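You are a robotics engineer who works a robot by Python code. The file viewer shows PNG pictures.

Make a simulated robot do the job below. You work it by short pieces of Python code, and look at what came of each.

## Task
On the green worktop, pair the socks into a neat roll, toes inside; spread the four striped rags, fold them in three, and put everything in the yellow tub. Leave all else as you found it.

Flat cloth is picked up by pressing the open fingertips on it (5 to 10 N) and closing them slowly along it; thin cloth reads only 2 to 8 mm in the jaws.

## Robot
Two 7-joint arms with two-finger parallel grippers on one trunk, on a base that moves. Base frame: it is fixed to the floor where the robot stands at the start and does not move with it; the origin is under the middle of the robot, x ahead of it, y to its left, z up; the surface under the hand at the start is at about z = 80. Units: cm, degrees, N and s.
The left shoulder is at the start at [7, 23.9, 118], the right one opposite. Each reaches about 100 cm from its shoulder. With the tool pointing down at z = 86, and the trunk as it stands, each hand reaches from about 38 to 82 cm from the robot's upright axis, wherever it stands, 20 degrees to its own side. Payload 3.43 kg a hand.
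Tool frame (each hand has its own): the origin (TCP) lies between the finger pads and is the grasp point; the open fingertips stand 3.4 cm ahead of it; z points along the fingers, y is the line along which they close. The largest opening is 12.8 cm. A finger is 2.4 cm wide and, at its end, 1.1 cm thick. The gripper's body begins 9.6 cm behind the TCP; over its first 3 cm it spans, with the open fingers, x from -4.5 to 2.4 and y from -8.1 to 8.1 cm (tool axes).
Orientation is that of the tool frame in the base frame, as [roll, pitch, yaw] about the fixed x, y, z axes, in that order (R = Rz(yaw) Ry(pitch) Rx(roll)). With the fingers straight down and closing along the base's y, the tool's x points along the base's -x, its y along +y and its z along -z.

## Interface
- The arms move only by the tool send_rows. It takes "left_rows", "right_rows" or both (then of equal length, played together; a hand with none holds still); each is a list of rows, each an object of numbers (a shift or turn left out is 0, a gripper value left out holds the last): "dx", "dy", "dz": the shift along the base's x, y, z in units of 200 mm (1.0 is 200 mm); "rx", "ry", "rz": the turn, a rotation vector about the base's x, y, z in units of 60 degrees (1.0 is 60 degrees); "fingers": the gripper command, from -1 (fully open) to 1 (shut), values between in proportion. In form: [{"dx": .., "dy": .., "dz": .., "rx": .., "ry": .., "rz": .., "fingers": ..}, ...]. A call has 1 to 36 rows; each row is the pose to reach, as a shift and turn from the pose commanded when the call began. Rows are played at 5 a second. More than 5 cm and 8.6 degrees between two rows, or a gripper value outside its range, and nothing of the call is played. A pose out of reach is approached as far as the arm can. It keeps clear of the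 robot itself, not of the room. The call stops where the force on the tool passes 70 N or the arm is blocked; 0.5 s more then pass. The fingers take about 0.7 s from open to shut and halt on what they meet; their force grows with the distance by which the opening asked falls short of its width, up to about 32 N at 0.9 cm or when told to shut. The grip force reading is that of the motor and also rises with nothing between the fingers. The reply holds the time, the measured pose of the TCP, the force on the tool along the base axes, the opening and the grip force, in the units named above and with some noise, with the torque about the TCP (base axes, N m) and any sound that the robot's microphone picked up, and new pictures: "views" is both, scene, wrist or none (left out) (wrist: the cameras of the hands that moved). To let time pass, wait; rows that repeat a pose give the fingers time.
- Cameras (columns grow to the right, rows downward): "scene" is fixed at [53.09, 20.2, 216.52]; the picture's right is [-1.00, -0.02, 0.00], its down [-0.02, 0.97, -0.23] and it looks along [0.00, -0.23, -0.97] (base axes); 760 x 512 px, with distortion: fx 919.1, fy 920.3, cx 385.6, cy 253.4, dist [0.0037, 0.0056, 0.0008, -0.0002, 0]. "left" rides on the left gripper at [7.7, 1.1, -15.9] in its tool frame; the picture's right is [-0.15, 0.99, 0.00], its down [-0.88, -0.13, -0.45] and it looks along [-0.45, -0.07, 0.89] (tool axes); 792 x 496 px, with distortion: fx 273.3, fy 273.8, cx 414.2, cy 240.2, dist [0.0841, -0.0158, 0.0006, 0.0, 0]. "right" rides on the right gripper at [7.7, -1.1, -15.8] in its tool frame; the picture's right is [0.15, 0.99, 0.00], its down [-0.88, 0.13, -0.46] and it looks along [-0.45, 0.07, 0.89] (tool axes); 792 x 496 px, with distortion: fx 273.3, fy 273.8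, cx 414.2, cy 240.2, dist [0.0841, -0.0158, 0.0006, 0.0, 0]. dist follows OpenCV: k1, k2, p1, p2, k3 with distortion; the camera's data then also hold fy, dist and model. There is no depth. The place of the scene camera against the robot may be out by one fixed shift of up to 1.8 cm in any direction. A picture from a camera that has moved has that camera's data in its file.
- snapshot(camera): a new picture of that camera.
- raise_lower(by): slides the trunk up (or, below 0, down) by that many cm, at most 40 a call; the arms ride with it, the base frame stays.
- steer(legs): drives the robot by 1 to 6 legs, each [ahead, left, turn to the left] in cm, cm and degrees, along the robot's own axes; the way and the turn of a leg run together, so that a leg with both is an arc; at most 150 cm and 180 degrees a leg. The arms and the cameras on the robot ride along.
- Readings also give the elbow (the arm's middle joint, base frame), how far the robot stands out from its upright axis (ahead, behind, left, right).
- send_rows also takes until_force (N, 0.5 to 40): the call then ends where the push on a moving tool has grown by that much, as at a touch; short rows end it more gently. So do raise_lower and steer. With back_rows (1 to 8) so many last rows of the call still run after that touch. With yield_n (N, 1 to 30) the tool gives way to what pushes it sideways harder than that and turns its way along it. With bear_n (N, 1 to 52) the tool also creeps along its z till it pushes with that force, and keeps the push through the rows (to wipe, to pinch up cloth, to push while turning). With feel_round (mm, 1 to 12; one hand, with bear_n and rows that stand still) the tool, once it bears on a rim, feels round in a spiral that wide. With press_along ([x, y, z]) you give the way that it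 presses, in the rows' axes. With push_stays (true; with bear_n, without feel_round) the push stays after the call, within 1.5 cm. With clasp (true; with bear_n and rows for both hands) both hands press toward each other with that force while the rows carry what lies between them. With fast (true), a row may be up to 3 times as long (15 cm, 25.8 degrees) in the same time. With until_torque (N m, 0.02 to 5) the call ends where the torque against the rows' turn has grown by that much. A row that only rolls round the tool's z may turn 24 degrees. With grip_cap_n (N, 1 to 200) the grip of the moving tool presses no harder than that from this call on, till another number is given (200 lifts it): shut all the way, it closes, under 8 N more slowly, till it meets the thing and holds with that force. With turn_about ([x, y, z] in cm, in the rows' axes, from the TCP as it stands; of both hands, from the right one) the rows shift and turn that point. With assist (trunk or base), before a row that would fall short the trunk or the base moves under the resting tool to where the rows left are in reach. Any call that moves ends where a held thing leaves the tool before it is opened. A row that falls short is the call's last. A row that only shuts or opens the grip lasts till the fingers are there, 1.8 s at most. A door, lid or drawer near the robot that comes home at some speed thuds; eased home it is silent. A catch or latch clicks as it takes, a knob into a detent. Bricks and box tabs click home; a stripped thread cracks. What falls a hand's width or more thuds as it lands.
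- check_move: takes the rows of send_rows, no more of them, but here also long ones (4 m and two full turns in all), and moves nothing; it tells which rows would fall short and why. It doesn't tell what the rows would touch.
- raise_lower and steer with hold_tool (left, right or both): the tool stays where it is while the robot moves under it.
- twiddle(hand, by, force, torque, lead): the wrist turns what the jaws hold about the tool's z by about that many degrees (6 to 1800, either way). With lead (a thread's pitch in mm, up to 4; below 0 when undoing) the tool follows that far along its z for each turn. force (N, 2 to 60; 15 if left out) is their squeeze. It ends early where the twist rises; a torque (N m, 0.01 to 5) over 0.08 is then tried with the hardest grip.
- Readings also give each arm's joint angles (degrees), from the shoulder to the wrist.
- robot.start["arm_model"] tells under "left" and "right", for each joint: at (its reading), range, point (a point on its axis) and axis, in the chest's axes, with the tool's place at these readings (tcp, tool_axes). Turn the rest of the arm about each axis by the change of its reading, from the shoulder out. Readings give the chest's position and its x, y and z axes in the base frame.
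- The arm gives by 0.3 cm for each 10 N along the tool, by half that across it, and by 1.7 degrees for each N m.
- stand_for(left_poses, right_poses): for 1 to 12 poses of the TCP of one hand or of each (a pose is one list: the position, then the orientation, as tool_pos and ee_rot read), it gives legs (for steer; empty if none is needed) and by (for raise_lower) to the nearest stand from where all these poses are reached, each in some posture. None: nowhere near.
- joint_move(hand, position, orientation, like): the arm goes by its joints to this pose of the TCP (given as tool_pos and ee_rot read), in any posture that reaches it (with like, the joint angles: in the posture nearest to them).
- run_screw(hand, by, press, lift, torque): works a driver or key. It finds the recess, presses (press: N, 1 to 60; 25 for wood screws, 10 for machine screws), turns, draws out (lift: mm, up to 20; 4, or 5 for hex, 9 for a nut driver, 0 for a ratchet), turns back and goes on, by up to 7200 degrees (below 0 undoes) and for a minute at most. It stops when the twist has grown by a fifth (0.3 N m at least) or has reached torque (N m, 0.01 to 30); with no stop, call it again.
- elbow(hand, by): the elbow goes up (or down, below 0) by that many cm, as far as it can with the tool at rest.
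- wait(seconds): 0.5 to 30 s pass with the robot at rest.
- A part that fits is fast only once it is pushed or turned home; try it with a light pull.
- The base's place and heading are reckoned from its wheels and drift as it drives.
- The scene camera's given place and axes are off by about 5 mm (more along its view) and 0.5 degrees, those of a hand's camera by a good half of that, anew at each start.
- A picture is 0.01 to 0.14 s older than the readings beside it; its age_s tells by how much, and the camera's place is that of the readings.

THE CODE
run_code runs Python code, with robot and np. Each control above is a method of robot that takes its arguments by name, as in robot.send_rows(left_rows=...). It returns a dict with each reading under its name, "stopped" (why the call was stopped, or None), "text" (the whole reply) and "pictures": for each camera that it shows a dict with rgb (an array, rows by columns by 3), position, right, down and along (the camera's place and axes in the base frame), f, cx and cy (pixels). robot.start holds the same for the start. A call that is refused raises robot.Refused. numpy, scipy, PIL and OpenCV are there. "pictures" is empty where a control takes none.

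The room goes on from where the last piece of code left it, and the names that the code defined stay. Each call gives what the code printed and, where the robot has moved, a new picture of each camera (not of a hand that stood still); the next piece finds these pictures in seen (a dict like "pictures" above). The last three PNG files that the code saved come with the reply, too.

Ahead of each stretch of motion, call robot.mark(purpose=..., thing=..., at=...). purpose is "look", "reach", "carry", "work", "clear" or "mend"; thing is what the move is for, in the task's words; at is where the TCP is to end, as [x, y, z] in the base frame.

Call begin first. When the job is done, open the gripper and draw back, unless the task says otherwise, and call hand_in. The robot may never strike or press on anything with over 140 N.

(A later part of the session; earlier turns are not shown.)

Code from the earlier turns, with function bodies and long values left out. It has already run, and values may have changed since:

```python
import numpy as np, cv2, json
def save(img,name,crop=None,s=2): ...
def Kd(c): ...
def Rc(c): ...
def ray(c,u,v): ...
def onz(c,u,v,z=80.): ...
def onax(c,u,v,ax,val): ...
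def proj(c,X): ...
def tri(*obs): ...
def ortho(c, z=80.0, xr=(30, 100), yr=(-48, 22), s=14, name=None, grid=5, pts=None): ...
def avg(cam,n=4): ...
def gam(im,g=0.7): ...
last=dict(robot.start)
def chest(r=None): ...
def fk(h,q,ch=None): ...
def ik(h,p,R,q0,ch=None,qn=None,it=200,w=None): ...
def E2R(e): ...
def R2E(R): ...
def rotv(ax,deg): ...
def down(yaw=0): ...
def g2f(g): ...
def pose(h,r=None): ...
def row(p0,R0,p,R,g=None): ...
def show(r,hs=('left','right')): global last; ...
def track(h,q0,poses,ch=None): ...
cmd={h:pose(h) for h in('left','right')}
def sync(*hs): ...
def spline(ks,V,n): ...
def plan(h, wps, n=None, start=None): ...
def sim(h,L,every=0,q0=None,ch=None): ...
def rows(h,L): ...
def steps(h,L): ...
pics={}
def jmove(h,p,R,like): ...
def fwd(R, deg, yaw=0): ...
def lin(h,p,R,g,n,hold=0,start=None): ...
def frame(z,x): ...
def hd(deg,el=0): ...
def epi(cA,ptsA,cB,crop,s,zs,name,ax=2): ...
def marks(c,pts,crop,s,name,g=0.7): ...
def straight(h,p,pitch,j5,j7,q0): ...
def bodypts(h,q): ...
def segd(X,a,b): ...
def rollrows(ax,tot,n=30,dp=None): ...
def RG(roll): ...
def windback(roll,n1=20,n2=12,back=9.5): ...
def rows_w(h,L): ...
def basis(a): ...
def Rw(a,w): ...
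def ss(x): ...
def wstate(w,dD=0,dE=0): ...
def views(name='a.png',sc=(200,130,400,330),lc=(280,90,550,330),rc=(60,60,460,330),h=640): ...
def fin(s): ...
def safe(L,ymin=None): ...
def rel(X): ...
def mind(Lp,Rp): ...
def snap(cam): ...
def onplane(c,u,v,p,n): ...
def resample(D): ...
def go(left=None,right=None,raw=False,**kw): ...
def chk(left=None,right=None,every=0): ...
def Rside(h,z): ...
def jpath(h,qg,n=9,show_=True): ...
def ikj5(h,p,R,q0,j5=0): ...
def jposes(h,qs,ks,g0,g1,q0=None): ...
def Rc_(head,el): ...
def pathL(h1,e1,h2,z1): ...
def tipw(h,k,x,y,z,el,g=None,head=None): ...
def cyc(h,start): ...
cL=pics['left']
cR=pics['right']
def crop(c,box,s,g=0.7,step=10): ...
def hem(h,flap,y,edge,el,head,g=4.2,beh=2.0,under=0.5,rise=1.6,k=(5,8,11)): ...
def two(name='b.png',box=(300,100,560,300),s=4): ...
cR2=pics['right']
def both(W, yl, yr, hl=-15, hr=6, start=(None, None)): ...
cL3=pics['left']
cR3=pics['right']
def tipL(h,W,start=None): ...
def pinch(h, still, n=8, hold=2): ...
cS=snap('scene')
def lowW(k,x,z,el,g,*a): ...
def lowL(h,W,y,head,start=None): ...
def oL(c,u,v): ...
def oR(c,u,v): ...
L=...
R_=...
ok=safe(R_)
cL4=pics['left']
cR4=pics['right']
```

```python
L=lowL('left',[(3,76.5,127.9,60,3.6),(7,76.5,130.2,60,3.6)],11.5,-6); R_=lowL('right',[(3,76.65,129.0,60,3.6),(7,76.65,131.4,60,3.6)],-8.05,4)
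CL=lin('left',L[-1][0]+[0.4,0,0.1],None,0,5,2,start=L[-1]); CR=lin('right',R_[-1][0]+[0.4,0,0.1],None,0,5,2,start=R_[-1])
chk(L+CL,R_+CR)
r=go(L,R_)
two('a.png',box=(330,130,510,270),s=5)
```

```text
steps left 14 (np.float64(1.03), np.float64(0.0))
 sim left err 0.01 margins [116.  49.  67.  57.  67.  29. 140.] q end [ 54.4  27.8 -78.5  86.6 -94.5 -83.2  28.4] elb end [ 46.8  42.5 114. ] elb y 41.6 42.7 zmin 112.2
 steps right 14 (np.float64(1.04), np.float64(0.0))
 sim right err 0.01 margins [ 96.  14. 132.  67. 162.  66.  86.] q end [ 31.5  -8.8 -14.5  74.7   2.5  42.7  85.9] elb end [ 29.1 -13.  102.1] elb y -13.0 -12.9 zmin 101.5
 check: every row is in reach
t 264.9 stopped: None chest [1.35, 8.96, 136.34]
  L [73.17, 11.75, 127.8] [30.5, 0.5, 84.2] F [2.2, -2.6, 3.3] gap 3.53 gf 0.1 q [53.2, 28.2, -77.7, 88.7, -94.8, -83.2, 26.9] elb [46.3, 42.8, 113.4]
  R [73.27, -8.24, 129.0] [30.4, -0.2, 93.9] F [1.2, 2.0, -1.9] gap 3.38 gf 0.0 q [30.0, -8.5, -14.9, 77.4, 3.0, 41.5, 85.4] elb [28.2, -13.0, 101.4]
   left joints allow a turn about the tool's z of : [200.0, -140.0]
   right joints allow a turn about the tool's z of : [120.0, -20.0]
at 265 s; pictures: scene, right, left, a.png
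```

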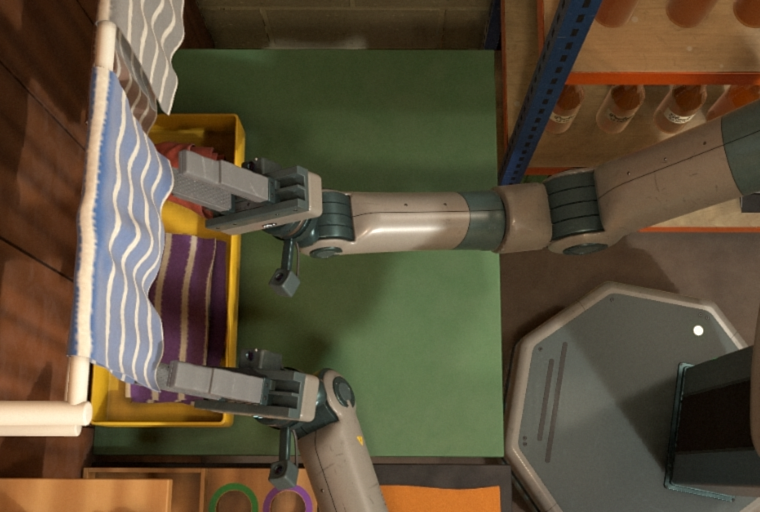

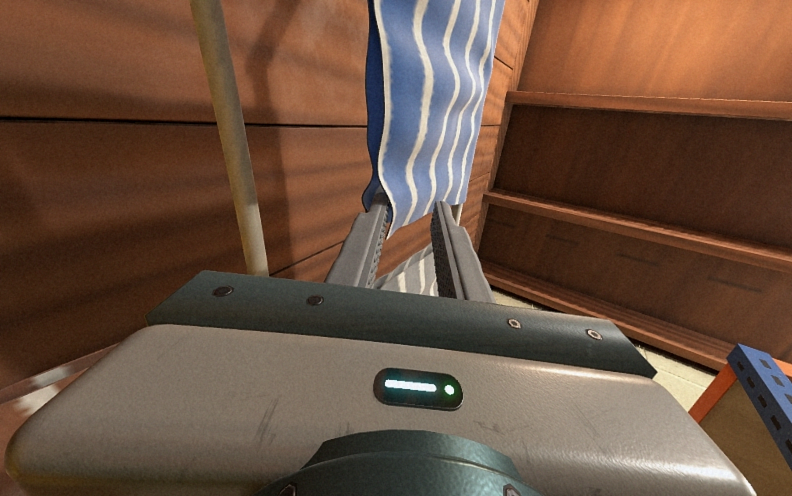

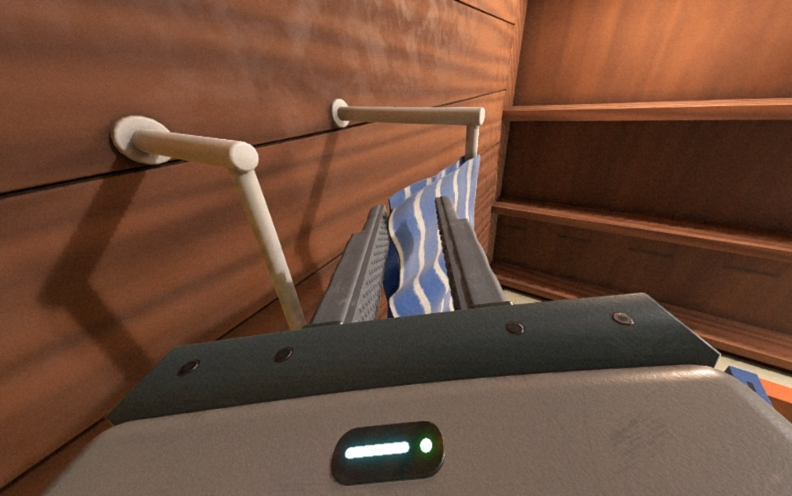

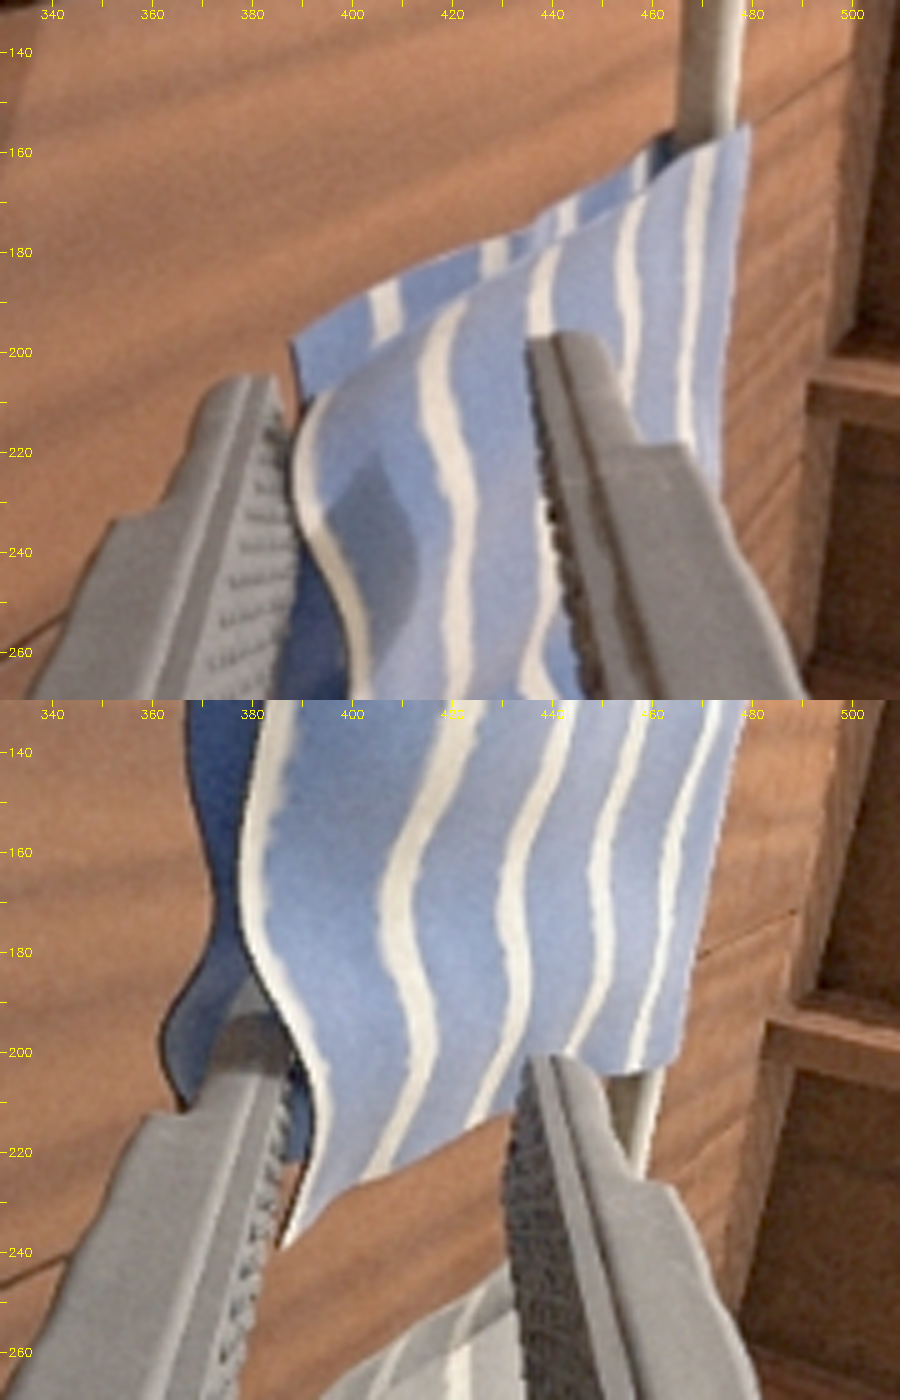

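```python
CL=lin('left',cmd['left'][0]+[0.1,0,0.2],None,0,5,2); CR=lin('right',cmd['right'][0]+[0.3,0,0.2],None,0,5,2)
r=go(CL,CR)
two('a.png',box=(330,130,510,270),s=5)
W=[(4,70,132,58,0,-8,4,11.9,-8.5),(9,59,130.5,54,0,-12,5,11.8,-8.8),(15,47,126.5,48,0,-15,6,11.5,-9.1),(21,37.5,120.5,41,0,-15,6,11.3,-9.3),(24,34.5,118,38,0,-15,6,11.3,-9.3)]
L,R_=both(W,0,0)
chk(L,R_); ok=safe(R_)
```

```text
t 268.1 stopped: None chest [1.34, 8.96, 136.34]
  L [73.24, 11.74, 127.96] [30.3, 0.4, 84.1] F [2.1, -2.8, 3.7] gap 0.19 gf 26.8 q [53.4, 28.2, -77.6, 88.6, -95.0, -83.1, 27.0] elb [46.4, 42.8, 113.5]
  R [73.58, -8.25, 129.26] [30.3, 0.0, 93.9] F [1.7, 2.0, -1.9] gap 0.19 gf 30.1 q [30.6, -8.4, -14.9, 76.9, 3.0, 41.5, 85.4] elb [28.5, -13.1, 101.6]
   left_mean force : [2.01, -2.81, 3.62]
   right_mean force : [1.76, 2.21, -1.92]
   left joints allow a turn about the tool's z of : [200.0, -140.0]
   right joints allow a turn about the tool's z of : [120.0, -20.0]
 steps left 24 (np.float64(2.45), np.float64(1.21))
 sim left err 0 margins [ 83.  52.  46.  10.  47.  26. 145.] q end [  16.7   31.  -100.7  132.1 -117.3  -89.4  -10.6] elb end [25.5 48.5 99.5] elb y 43.2 49.5 zmin 99.5
 steps right 24 (np.float64(2.43), np.float64(1.21))
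 sim right err 0 margins [ 30.  15. 128.   9. 161.  74.  86.] q end [-36.5   9.  -18.6 134.4   1.4  31.   83.1] elb end [-20.  -17.4 100.4] elb y -17.4 -13.1 zmin 93.4
 check: every row is in reach
 shelf clearance 12.9 elbow end [-20.  -17.4 100.4]
at 268 s; pictures: scene, right, left, a.png
```

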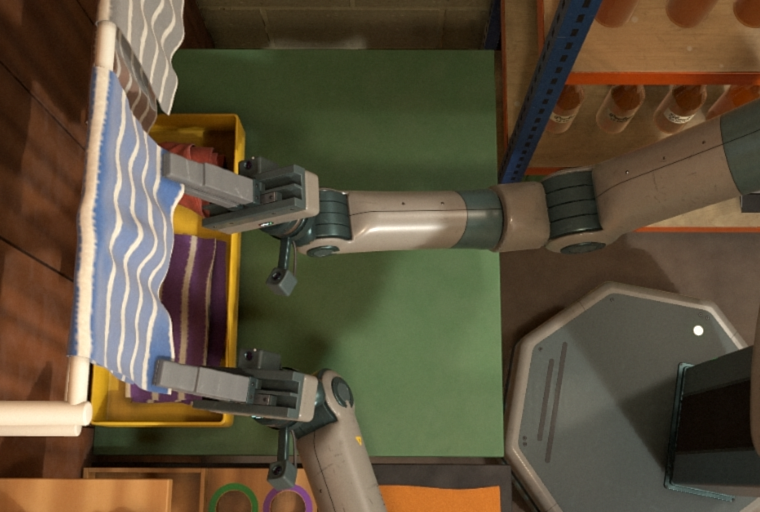

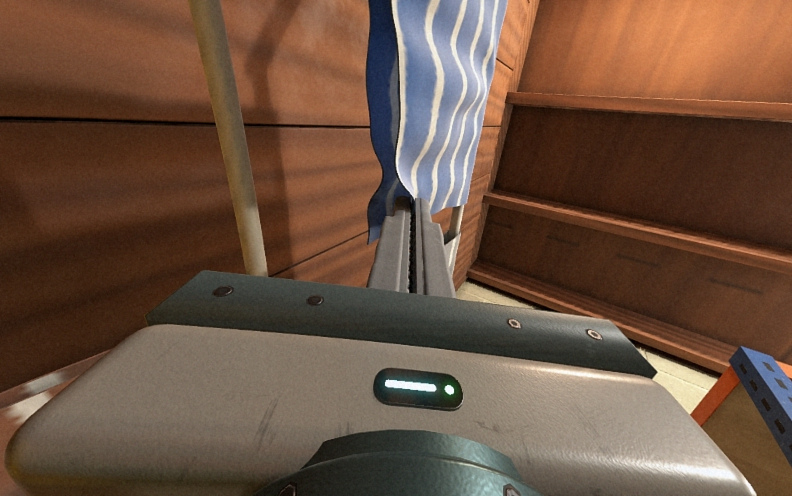

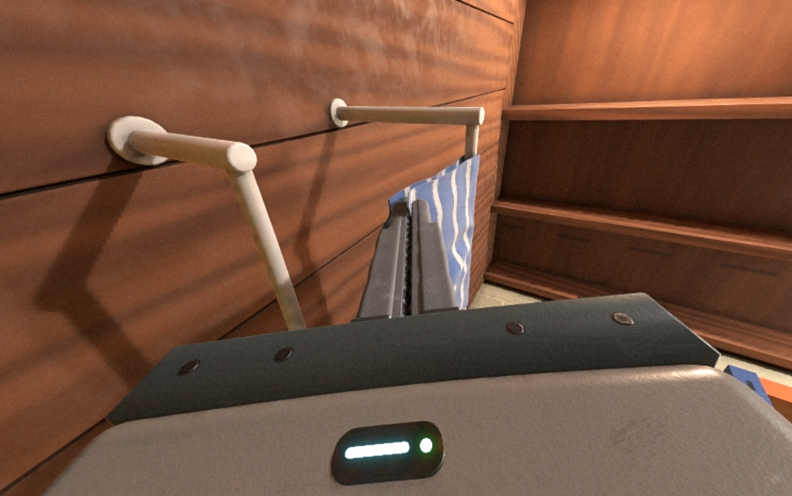

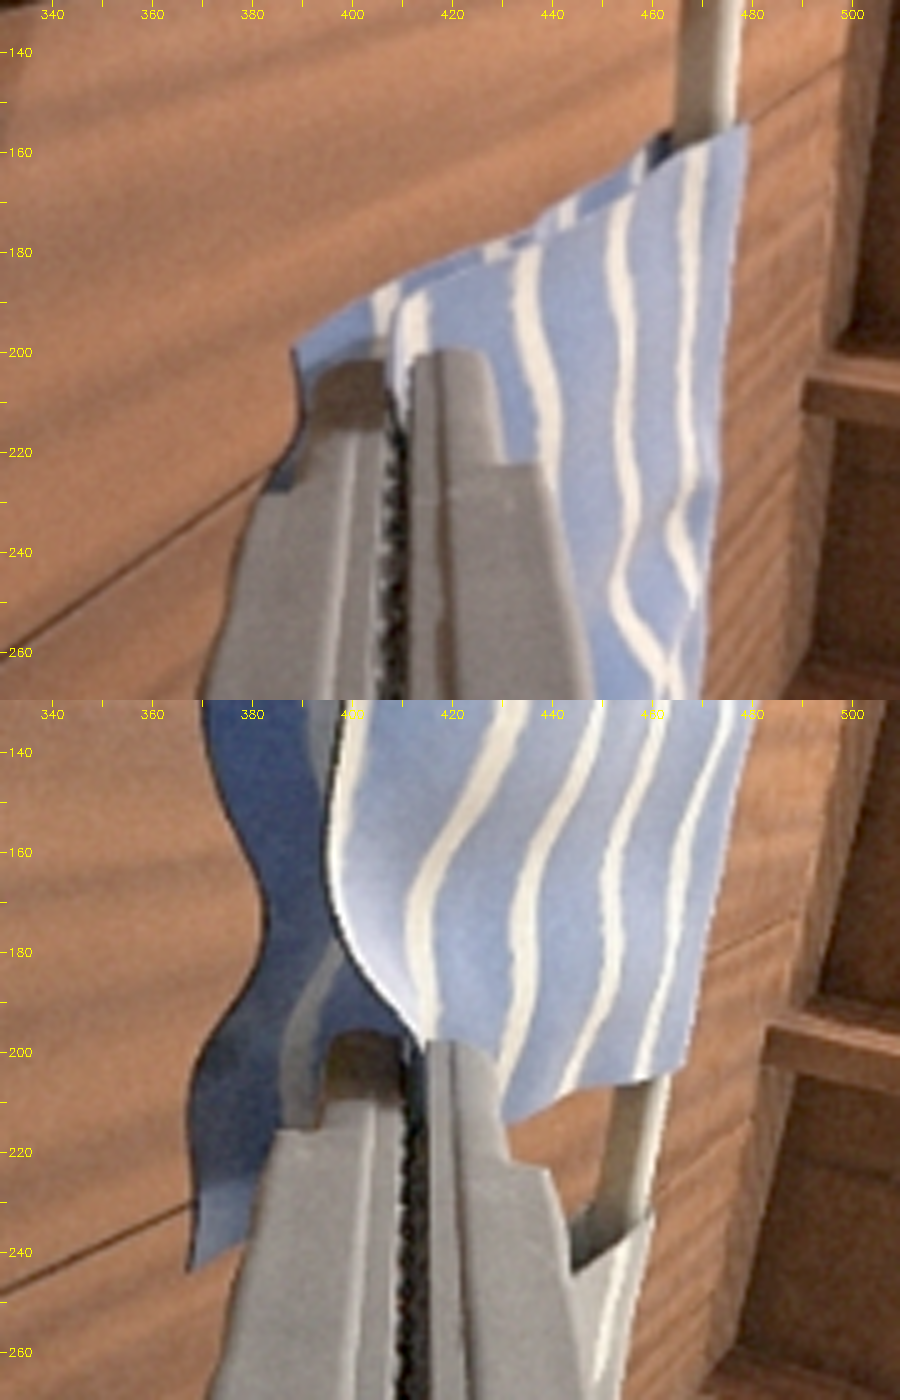

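```python
robot.mark(purpose='carry',thing='blue striped rag',at=[68.3,11.5,84.4])
r=go(L,R_)
```

```text
t 274.1 stopped: None chest [0.85, 8.96, 136.37]
  L [31.77, 12.04, 115.6] [52.3, 0.5, 75.3] F [1.3, -2.7, 2.7] gap 0.19 gf 26.6 q [16.8, 30.7, -101.4, 131.7, -117.5, -90.5, -10.6] elb [25.5, 48.3, 99.4]
  R [31.63, -9.66, 115.59] [52.4, -0.2, 95.7] F [1.9, 2.1, -1.8] gap 0.19 gf 30.4 q [-37.2, 8.5, -18.3, 134.3, 0.7, 31.4, 83.7] elb [-20.4, -17.0, 100.7]
   left joints allow a turn about the tool's z of : [220.0, -190.0]
   right joints allow a turn about the tool's z of : [150.0, -80.0]
at 274 s; pictures: scene, right, left
```

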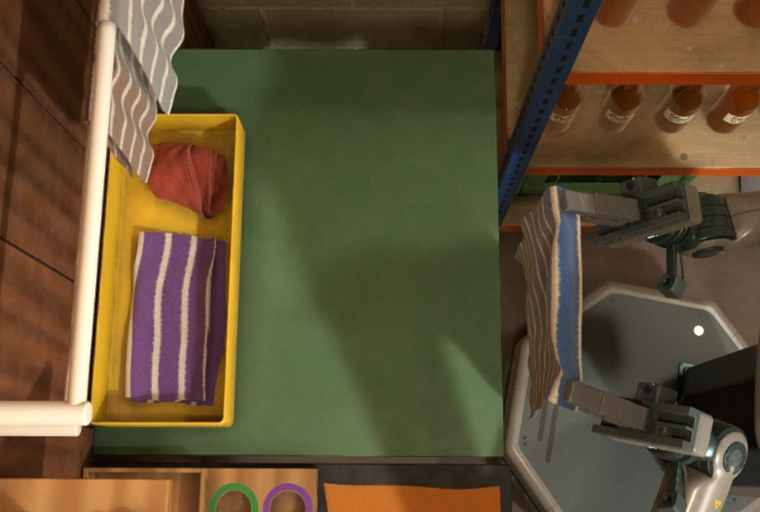

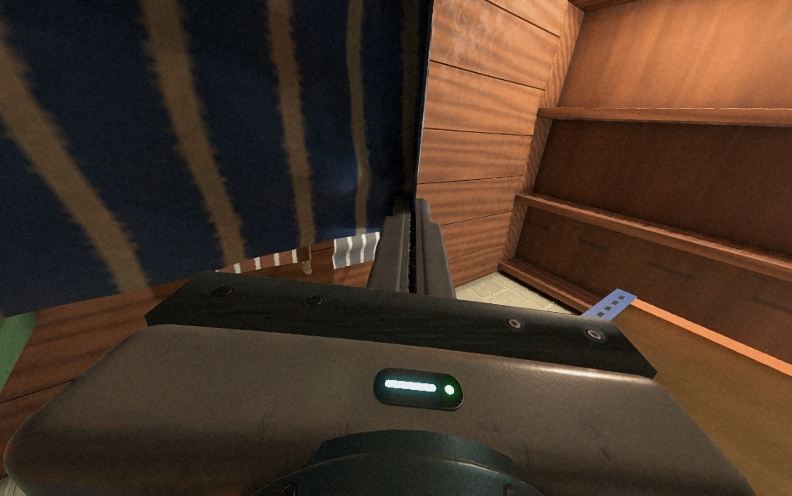

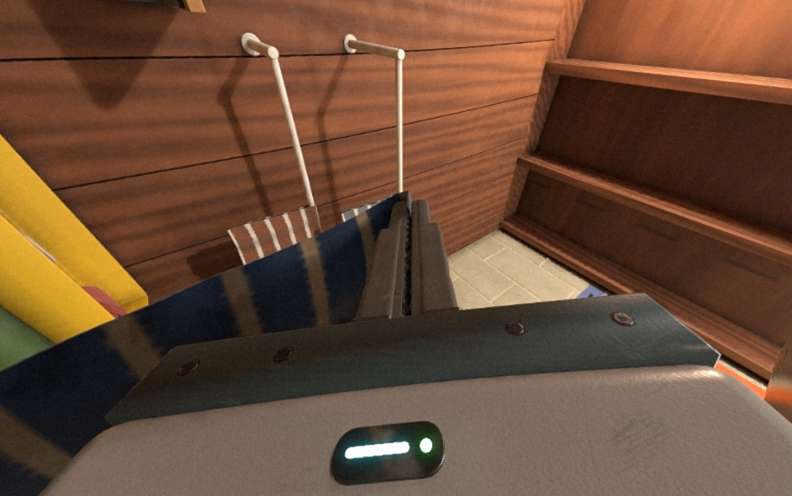

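```python
cS5=snap('scene')
W2=[(3,34,113,33,0,-15,6),(8,39,106,22,0,-15,6),(13,47,99,3,0,-14,6),(18,55,92,-28,0,-11,5),(23,62,86.5,-55,0,-8,4),(29,69.8,81.3,-72,0,-6,3)]
L2,R2=both(W2,11.3,-9.3)
chk(L2,R2); ok=safe(R2)
if ok>1.5:
    r=go(L2,R2)
    ortho(snap('scene'),80.3,(28,82),(-22,22),20,'a.png')
ortho(cS5,81.5,(70,100),(-35,18),20,'c.png');
```

```text
steps left 29 (np.float64(2.04), np.float64(6.7))
 sim left err 0.01 margins [ 80.  48.  45.  13.  48.  21. 141.] q end [ 47.4  24.8 -67.9  84.7  37.  -78.2 -30.9] elb end [ 44.1  41.  110.3] elb y 41.0 50.8 zmin 99.3
 steps right 29 (np.float64(2.05), np.float64(6.66))
 sim right err 0.01 margins [ 27.  11. 129.  11. 158.  28.  84.] q end [ 30.  -12.1  -7.7  72.4  -6.  -86.1  88.1] elb end [ 28.  -10.7 101.9] elb y -17.3 -10.2 zmin 93.7
 check: every row is in reach
 shelf clearance 13.0 elbow end [ 28.  -10.7 101.9]
t 283.8 stopped: None chest [1.31, 8.95, 136.32]
  L [68.64, 11.53, 84.18] [162.4, -0.2, 84.2] F [-0.7, 0.5, -0.2] gap 0.19 gf 26.1 q [46.1, 25.0, -66.4, 86.7, 35.6, -80.0, -30.7] elb [43.9, 41.2, 109.5]
  R [68.61, -9.44, 84.16] [162.3, 0.1, 93.1] F [-0.1, 0.8, -0.8] gap 0.19 gf 30.5 q [29.1, -10.0, -11.0, 74.9, -3.6, -87.4, 90.3] elb [27.8, -12.0, 101.1]
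   left joints allow a turn about the tool's z of : [180.0, -220.0]
   right joints allow a turn about the tool's z of : [10.0, -320.0]
at 284 s; pictures: scene, right, left, a.png, c.png
```

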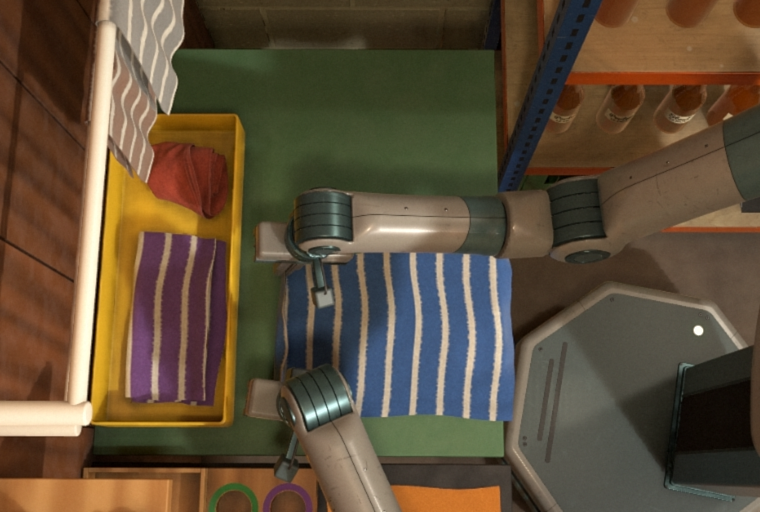

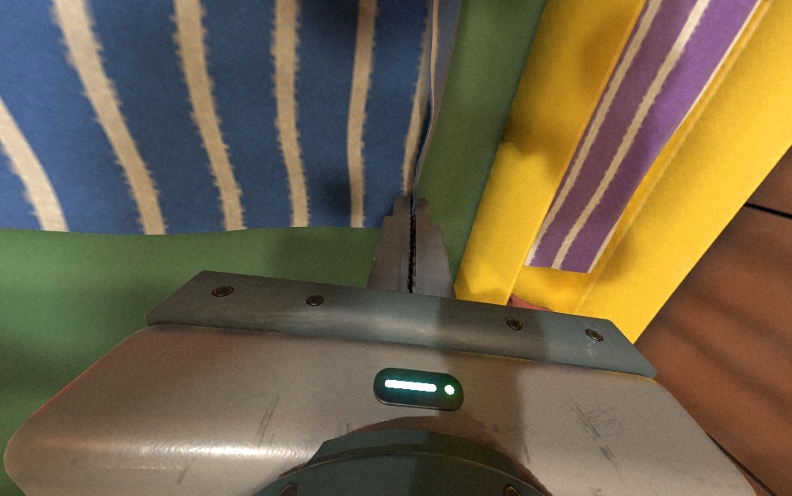

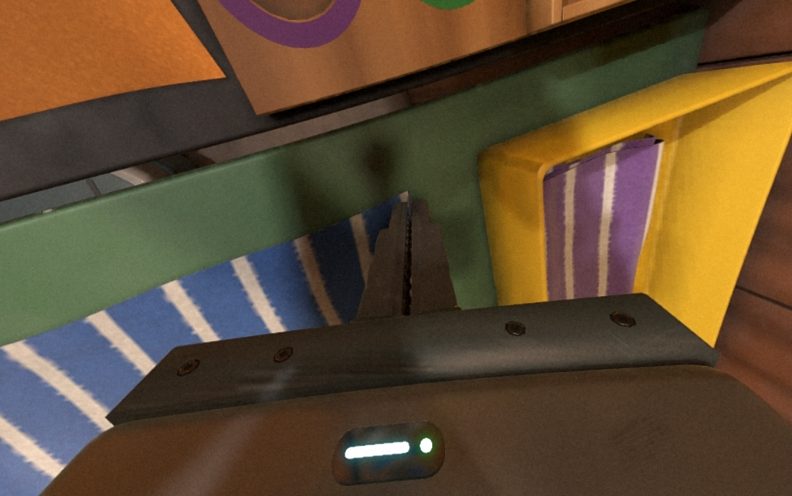

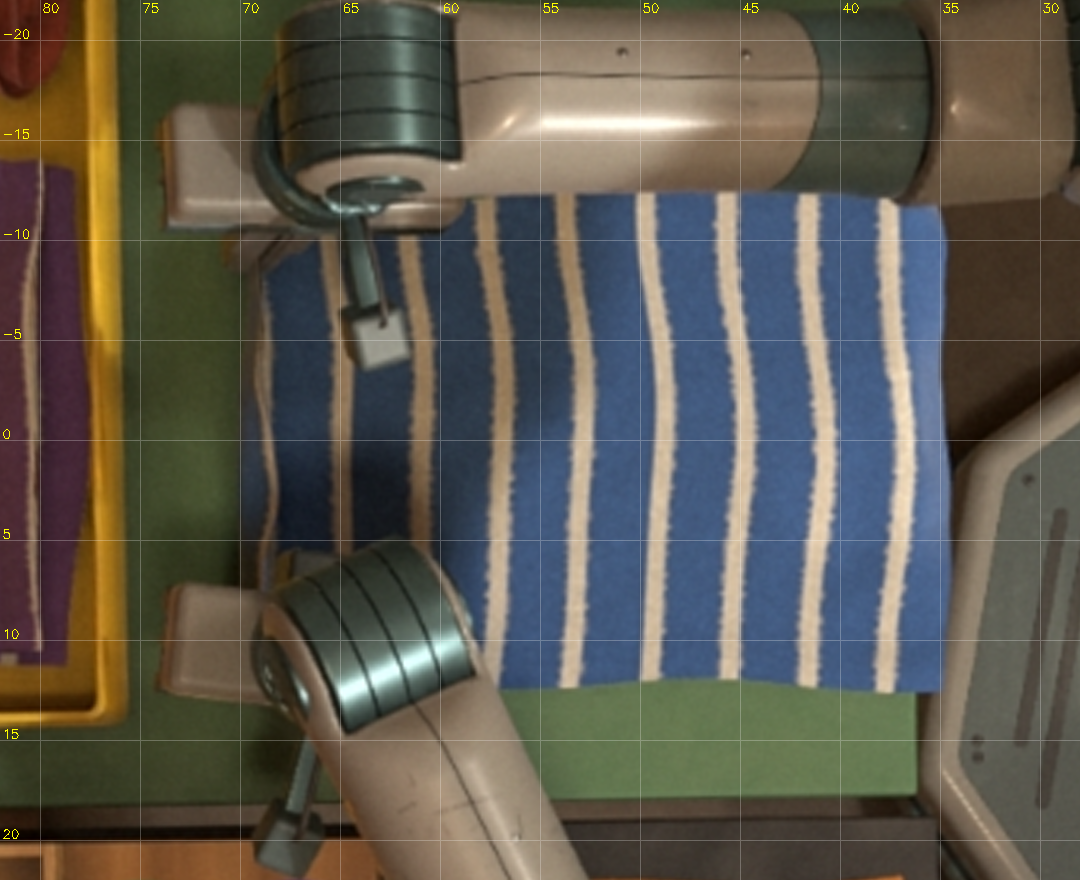

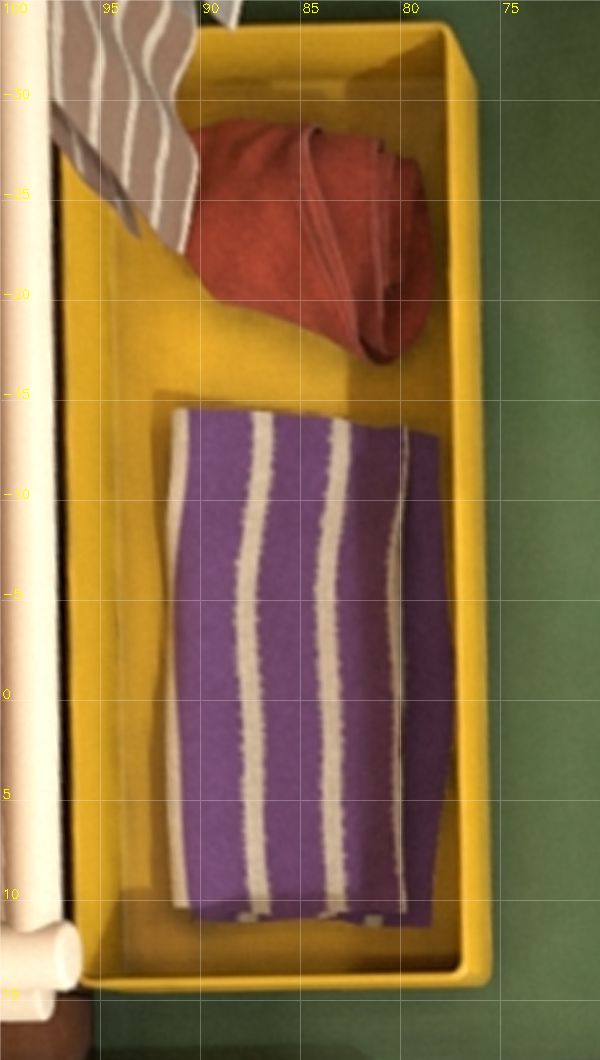

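```python
robot.mark(purpose='clear',thing='blue striped rag',at=[71.4,11.2,87.4])
L,R_=both([(3,71.5,81.7,-76,3.4,-6,3),(5,72.1,82.5,-82,3.6,-5,3),(8,71.5,84.0,-89,3.8,-4,2)],11.1,-9.5)
chk(L,R_)
r=go(L,R_)
ortho(snap('scene'),80.3,(28,82),(-22,22),20,'a.png')
two(box=(300,100,540,300),s=4)
```

```text
steps left 8 (np.float64(0.78), np.float64(3.24))
 sim left err 0 margins [113.  41.  81.  60. 111.  27. 129.] q end [ 54.5  18.2 -62.7  67.2  53.1 -88.4 -42.8] elb end [ 47.9  35.7 113.5] elb y 35.7 40.6 zmin 109.9
 steps right 8 (np.float64(0.78), np.float64(3.19))
 sim right err 0 margins [ 97.  11. 136.  47. 161.  19.  80.] q end [ 47.  -12.3  -8.1  48.6  -2.4 -95.8  92.2] elb end [ 37.3 -12.1 110.3] elb y -12.2 -12.0 zmin 102.0
 check: every row is in reach
t 286.1 stopped: None chest [1.41, 8.94, 136.32]
  L [71.37, 11.19, 87.0] [179.3, -0.4, 86.0] F [-0.4, 0.1, 0.6] gap 3.7 gf 0.1 q [54.1, 18.6, -62.5, 68.6, 52.7, -89.1, -42.1] elb [47.8, 35.9, 113.2]
  R [71.29, -9.54, 86.95] [179.2, 0.2, 92.1] F [0.1, 0.0, -0.9] gap 3.7 gf 0.1 q [45.7, -12.4, -8.1, 51.0, -3.0, -96.9, 92.0] elb [36.8, -12.0, 109.5]
   left joints allow a turn about the tool's z of : [130.0, -250.0]
   right joints allow a turn about the tool's z of : [60.0, -290.0]
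at 286 s; pictures: scene, right, left, a.png, b.png
```

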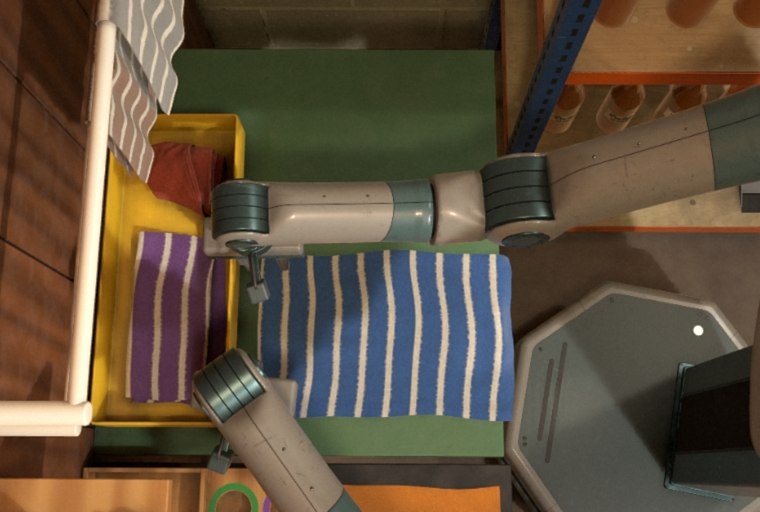

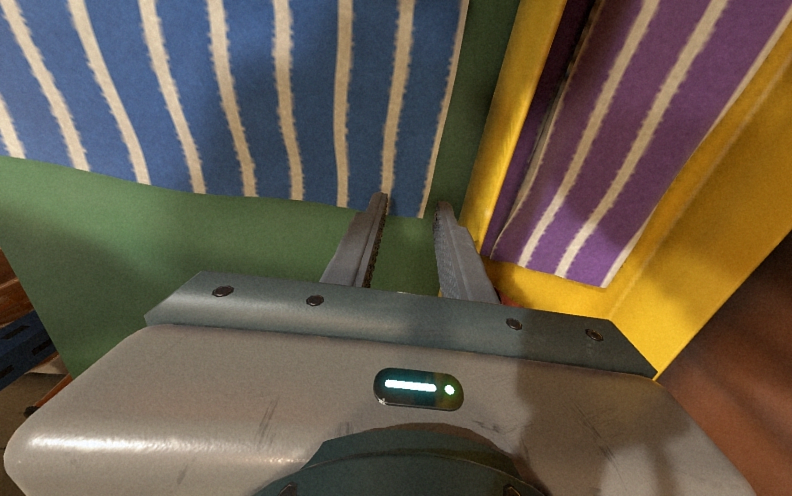

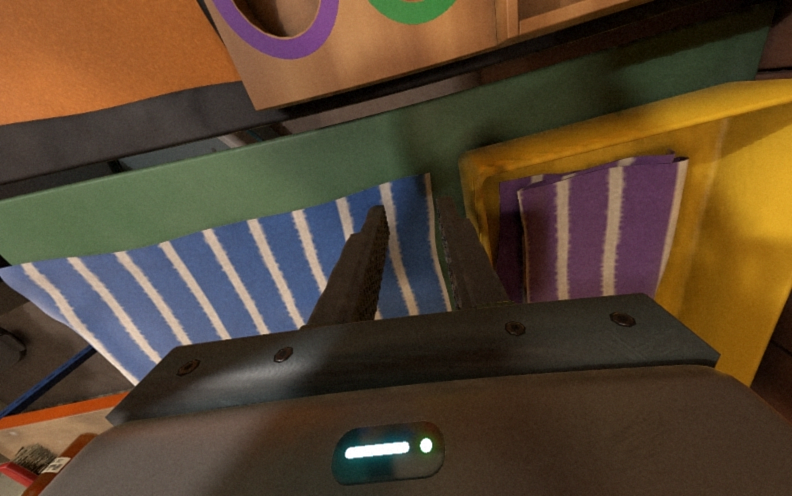

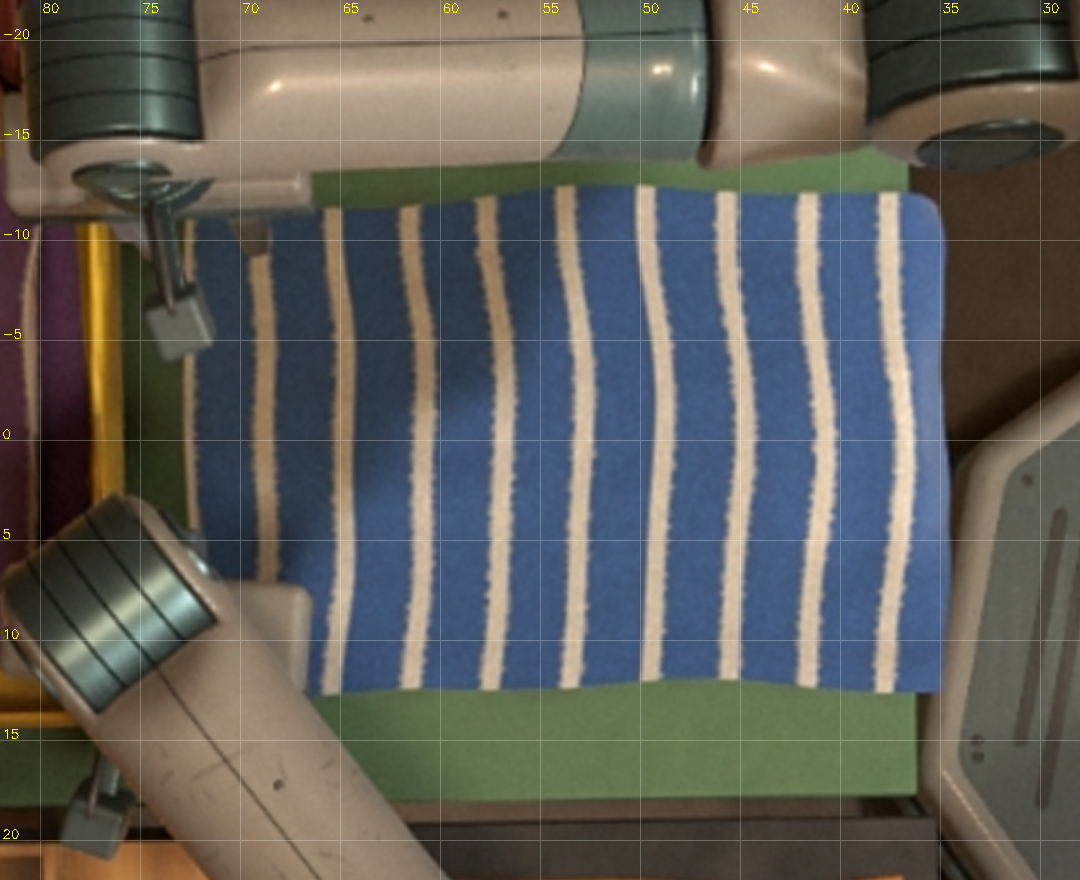

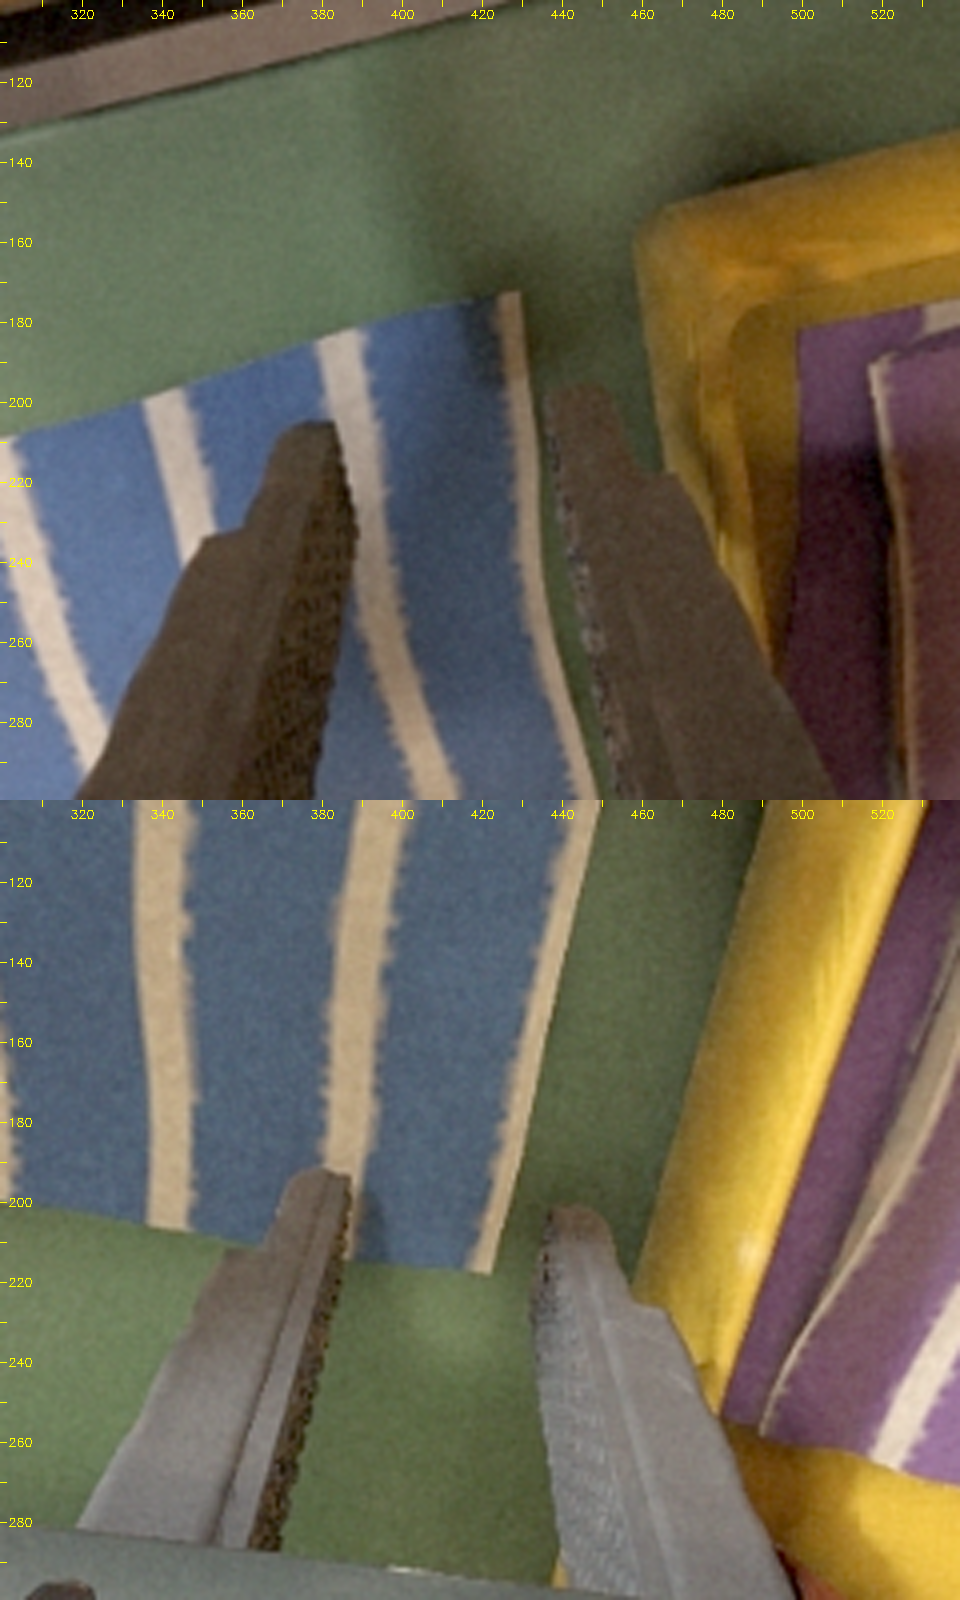

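```python
a=pics['left']; b=pics['right']
print(onz(a,429+2,172.5+1,80.3).round(2),onz(a,431+2,195+1,80.3).round(2),onz(b,422+5,217.5+3.3,80.3).round(2),onz(b,426+5,195+3.3,80.3).round(2))
print('rim outer',onz(a,478+2,220+1,86.3).round(2),'rim inner',onz(a,487+2,215+1,86.3).round(2),onz(b,487+5,200+3.3,86.3).round(2),onz(b,496+5,200+3.3,86.3).round(2))
```

```text
[73.34 13.3  80.3 ] [73.15 11.38 80.3 ] [ 72.8  -11.11  80.3 ] [72.71 -9.02 80.3 ]
rim outer [75.79 10.98 86.3 ] rim inner [76.4 11.2 86.3] [75.74 -6.75 86.3 ] [76.29 -6.66 86.3 ]
at 286 s; pictures: none, as the robot has not moved
```

```python
L=tipL('left',[(4,71.5,11.4,80.8,-92,3.8,-5)]); R_=tipL('right',[(4,71.2,-9.3,80.8,-92,3.8,2)])
chk(L,R_)
robot.mark(purpose='reach',thing='blue striped rag',at=L[-1][0].round(1).tolist())
r=go(L,R_)
r=go([L[-1]]*2+pinch('left',-1),[R_[-1]]*2+pinch('right',-1),bear_n=7)
two(box=(300,120,540,280),s=4)
```

```text
steps left 4 (np.float64(1.03), np.float64(1.01))
 sim left err 0.01 margins [116.  39.  84.  57. 110.  27. 124.] q end [ 54.   15.8 -62.8  59.3  54.1 -86.2 -48.1] elb end [ 47.8  33.9 112.9] elb y 33.9 35.4 zmin 112.9
 steps right 4 (np.float64(1.02), np.float64(0.96))
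 sim right err 0 margins [113.  10. 139.  35. 161.  20.  80.] q end [ 50.  -12.8  -7.3  37.2  -2.4 -90.3  92.5] elb end [ 38.7 -12.  112.1] elb y -12.0 -12.0 zmin 110.4
 check: every row is in reach
t 288.3 stopped: None chest [1.43, 8.93, 136.31]
  L [71.5, 11.41, 83.88] [-177.5, -0.3, 85.1] F [-0.5, 0.3, 0.7] gap 3.7 gf 0.0 q [53.7, 16.1, -62.7, 60.6, 53.9, -86.9, -47.3] elb [47.6, 34.2, 112.7]
  R [71.17, -9.37, 83.83] [-177.7, 0.2, 92.0] F [-1.0, -0.5, 0.3] gap 3.7 gf 0.1 q [48.6, -12.8, -7.5, 40.0, -2.9, -91.8, 92.4] elb [38.1, -12.0, 111.2]
   left joints allow a turn about the tool's z of : [130.0, -260.0]
   right joints allow a turn about the tool's z of : [80.0, -280.0]
t 290.9 stopped: None chest [1.28, 8.95, 136.32]
  L [69.65, 11.51, 83.52] [-177.9, -0.1, 85.1] F [1.8, -1.6, 7.4] gap 0.25 gf 32.2 q [51.8, 17.8, -62.8, 65.6, 53.2, -87.4, -44.5] elb [46.8, 35.5, 111.7]
  R [69.36, -9.43, 83.6] [-178.2, 0.0, 92.0] F [1.2, 0.6, 5.5] gap 0.17 gf 31.8 q [44.0, -12.4, -7.8, 48.4, -3.3, -95.2, 91.9] elb [36.0, -11.9, 108.6]
   left_mean force : [1.68, -1.55, 6.9]
   right_mean force : [1.48, 0.82, 6.77]
   left joints allow a turn about the tool's z of : [130.0, -260.0]
   right joints allow a turn about the tool's z of : [50.0, -290.0]
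at 291 s; pictures: scene, right, left, b.png
```

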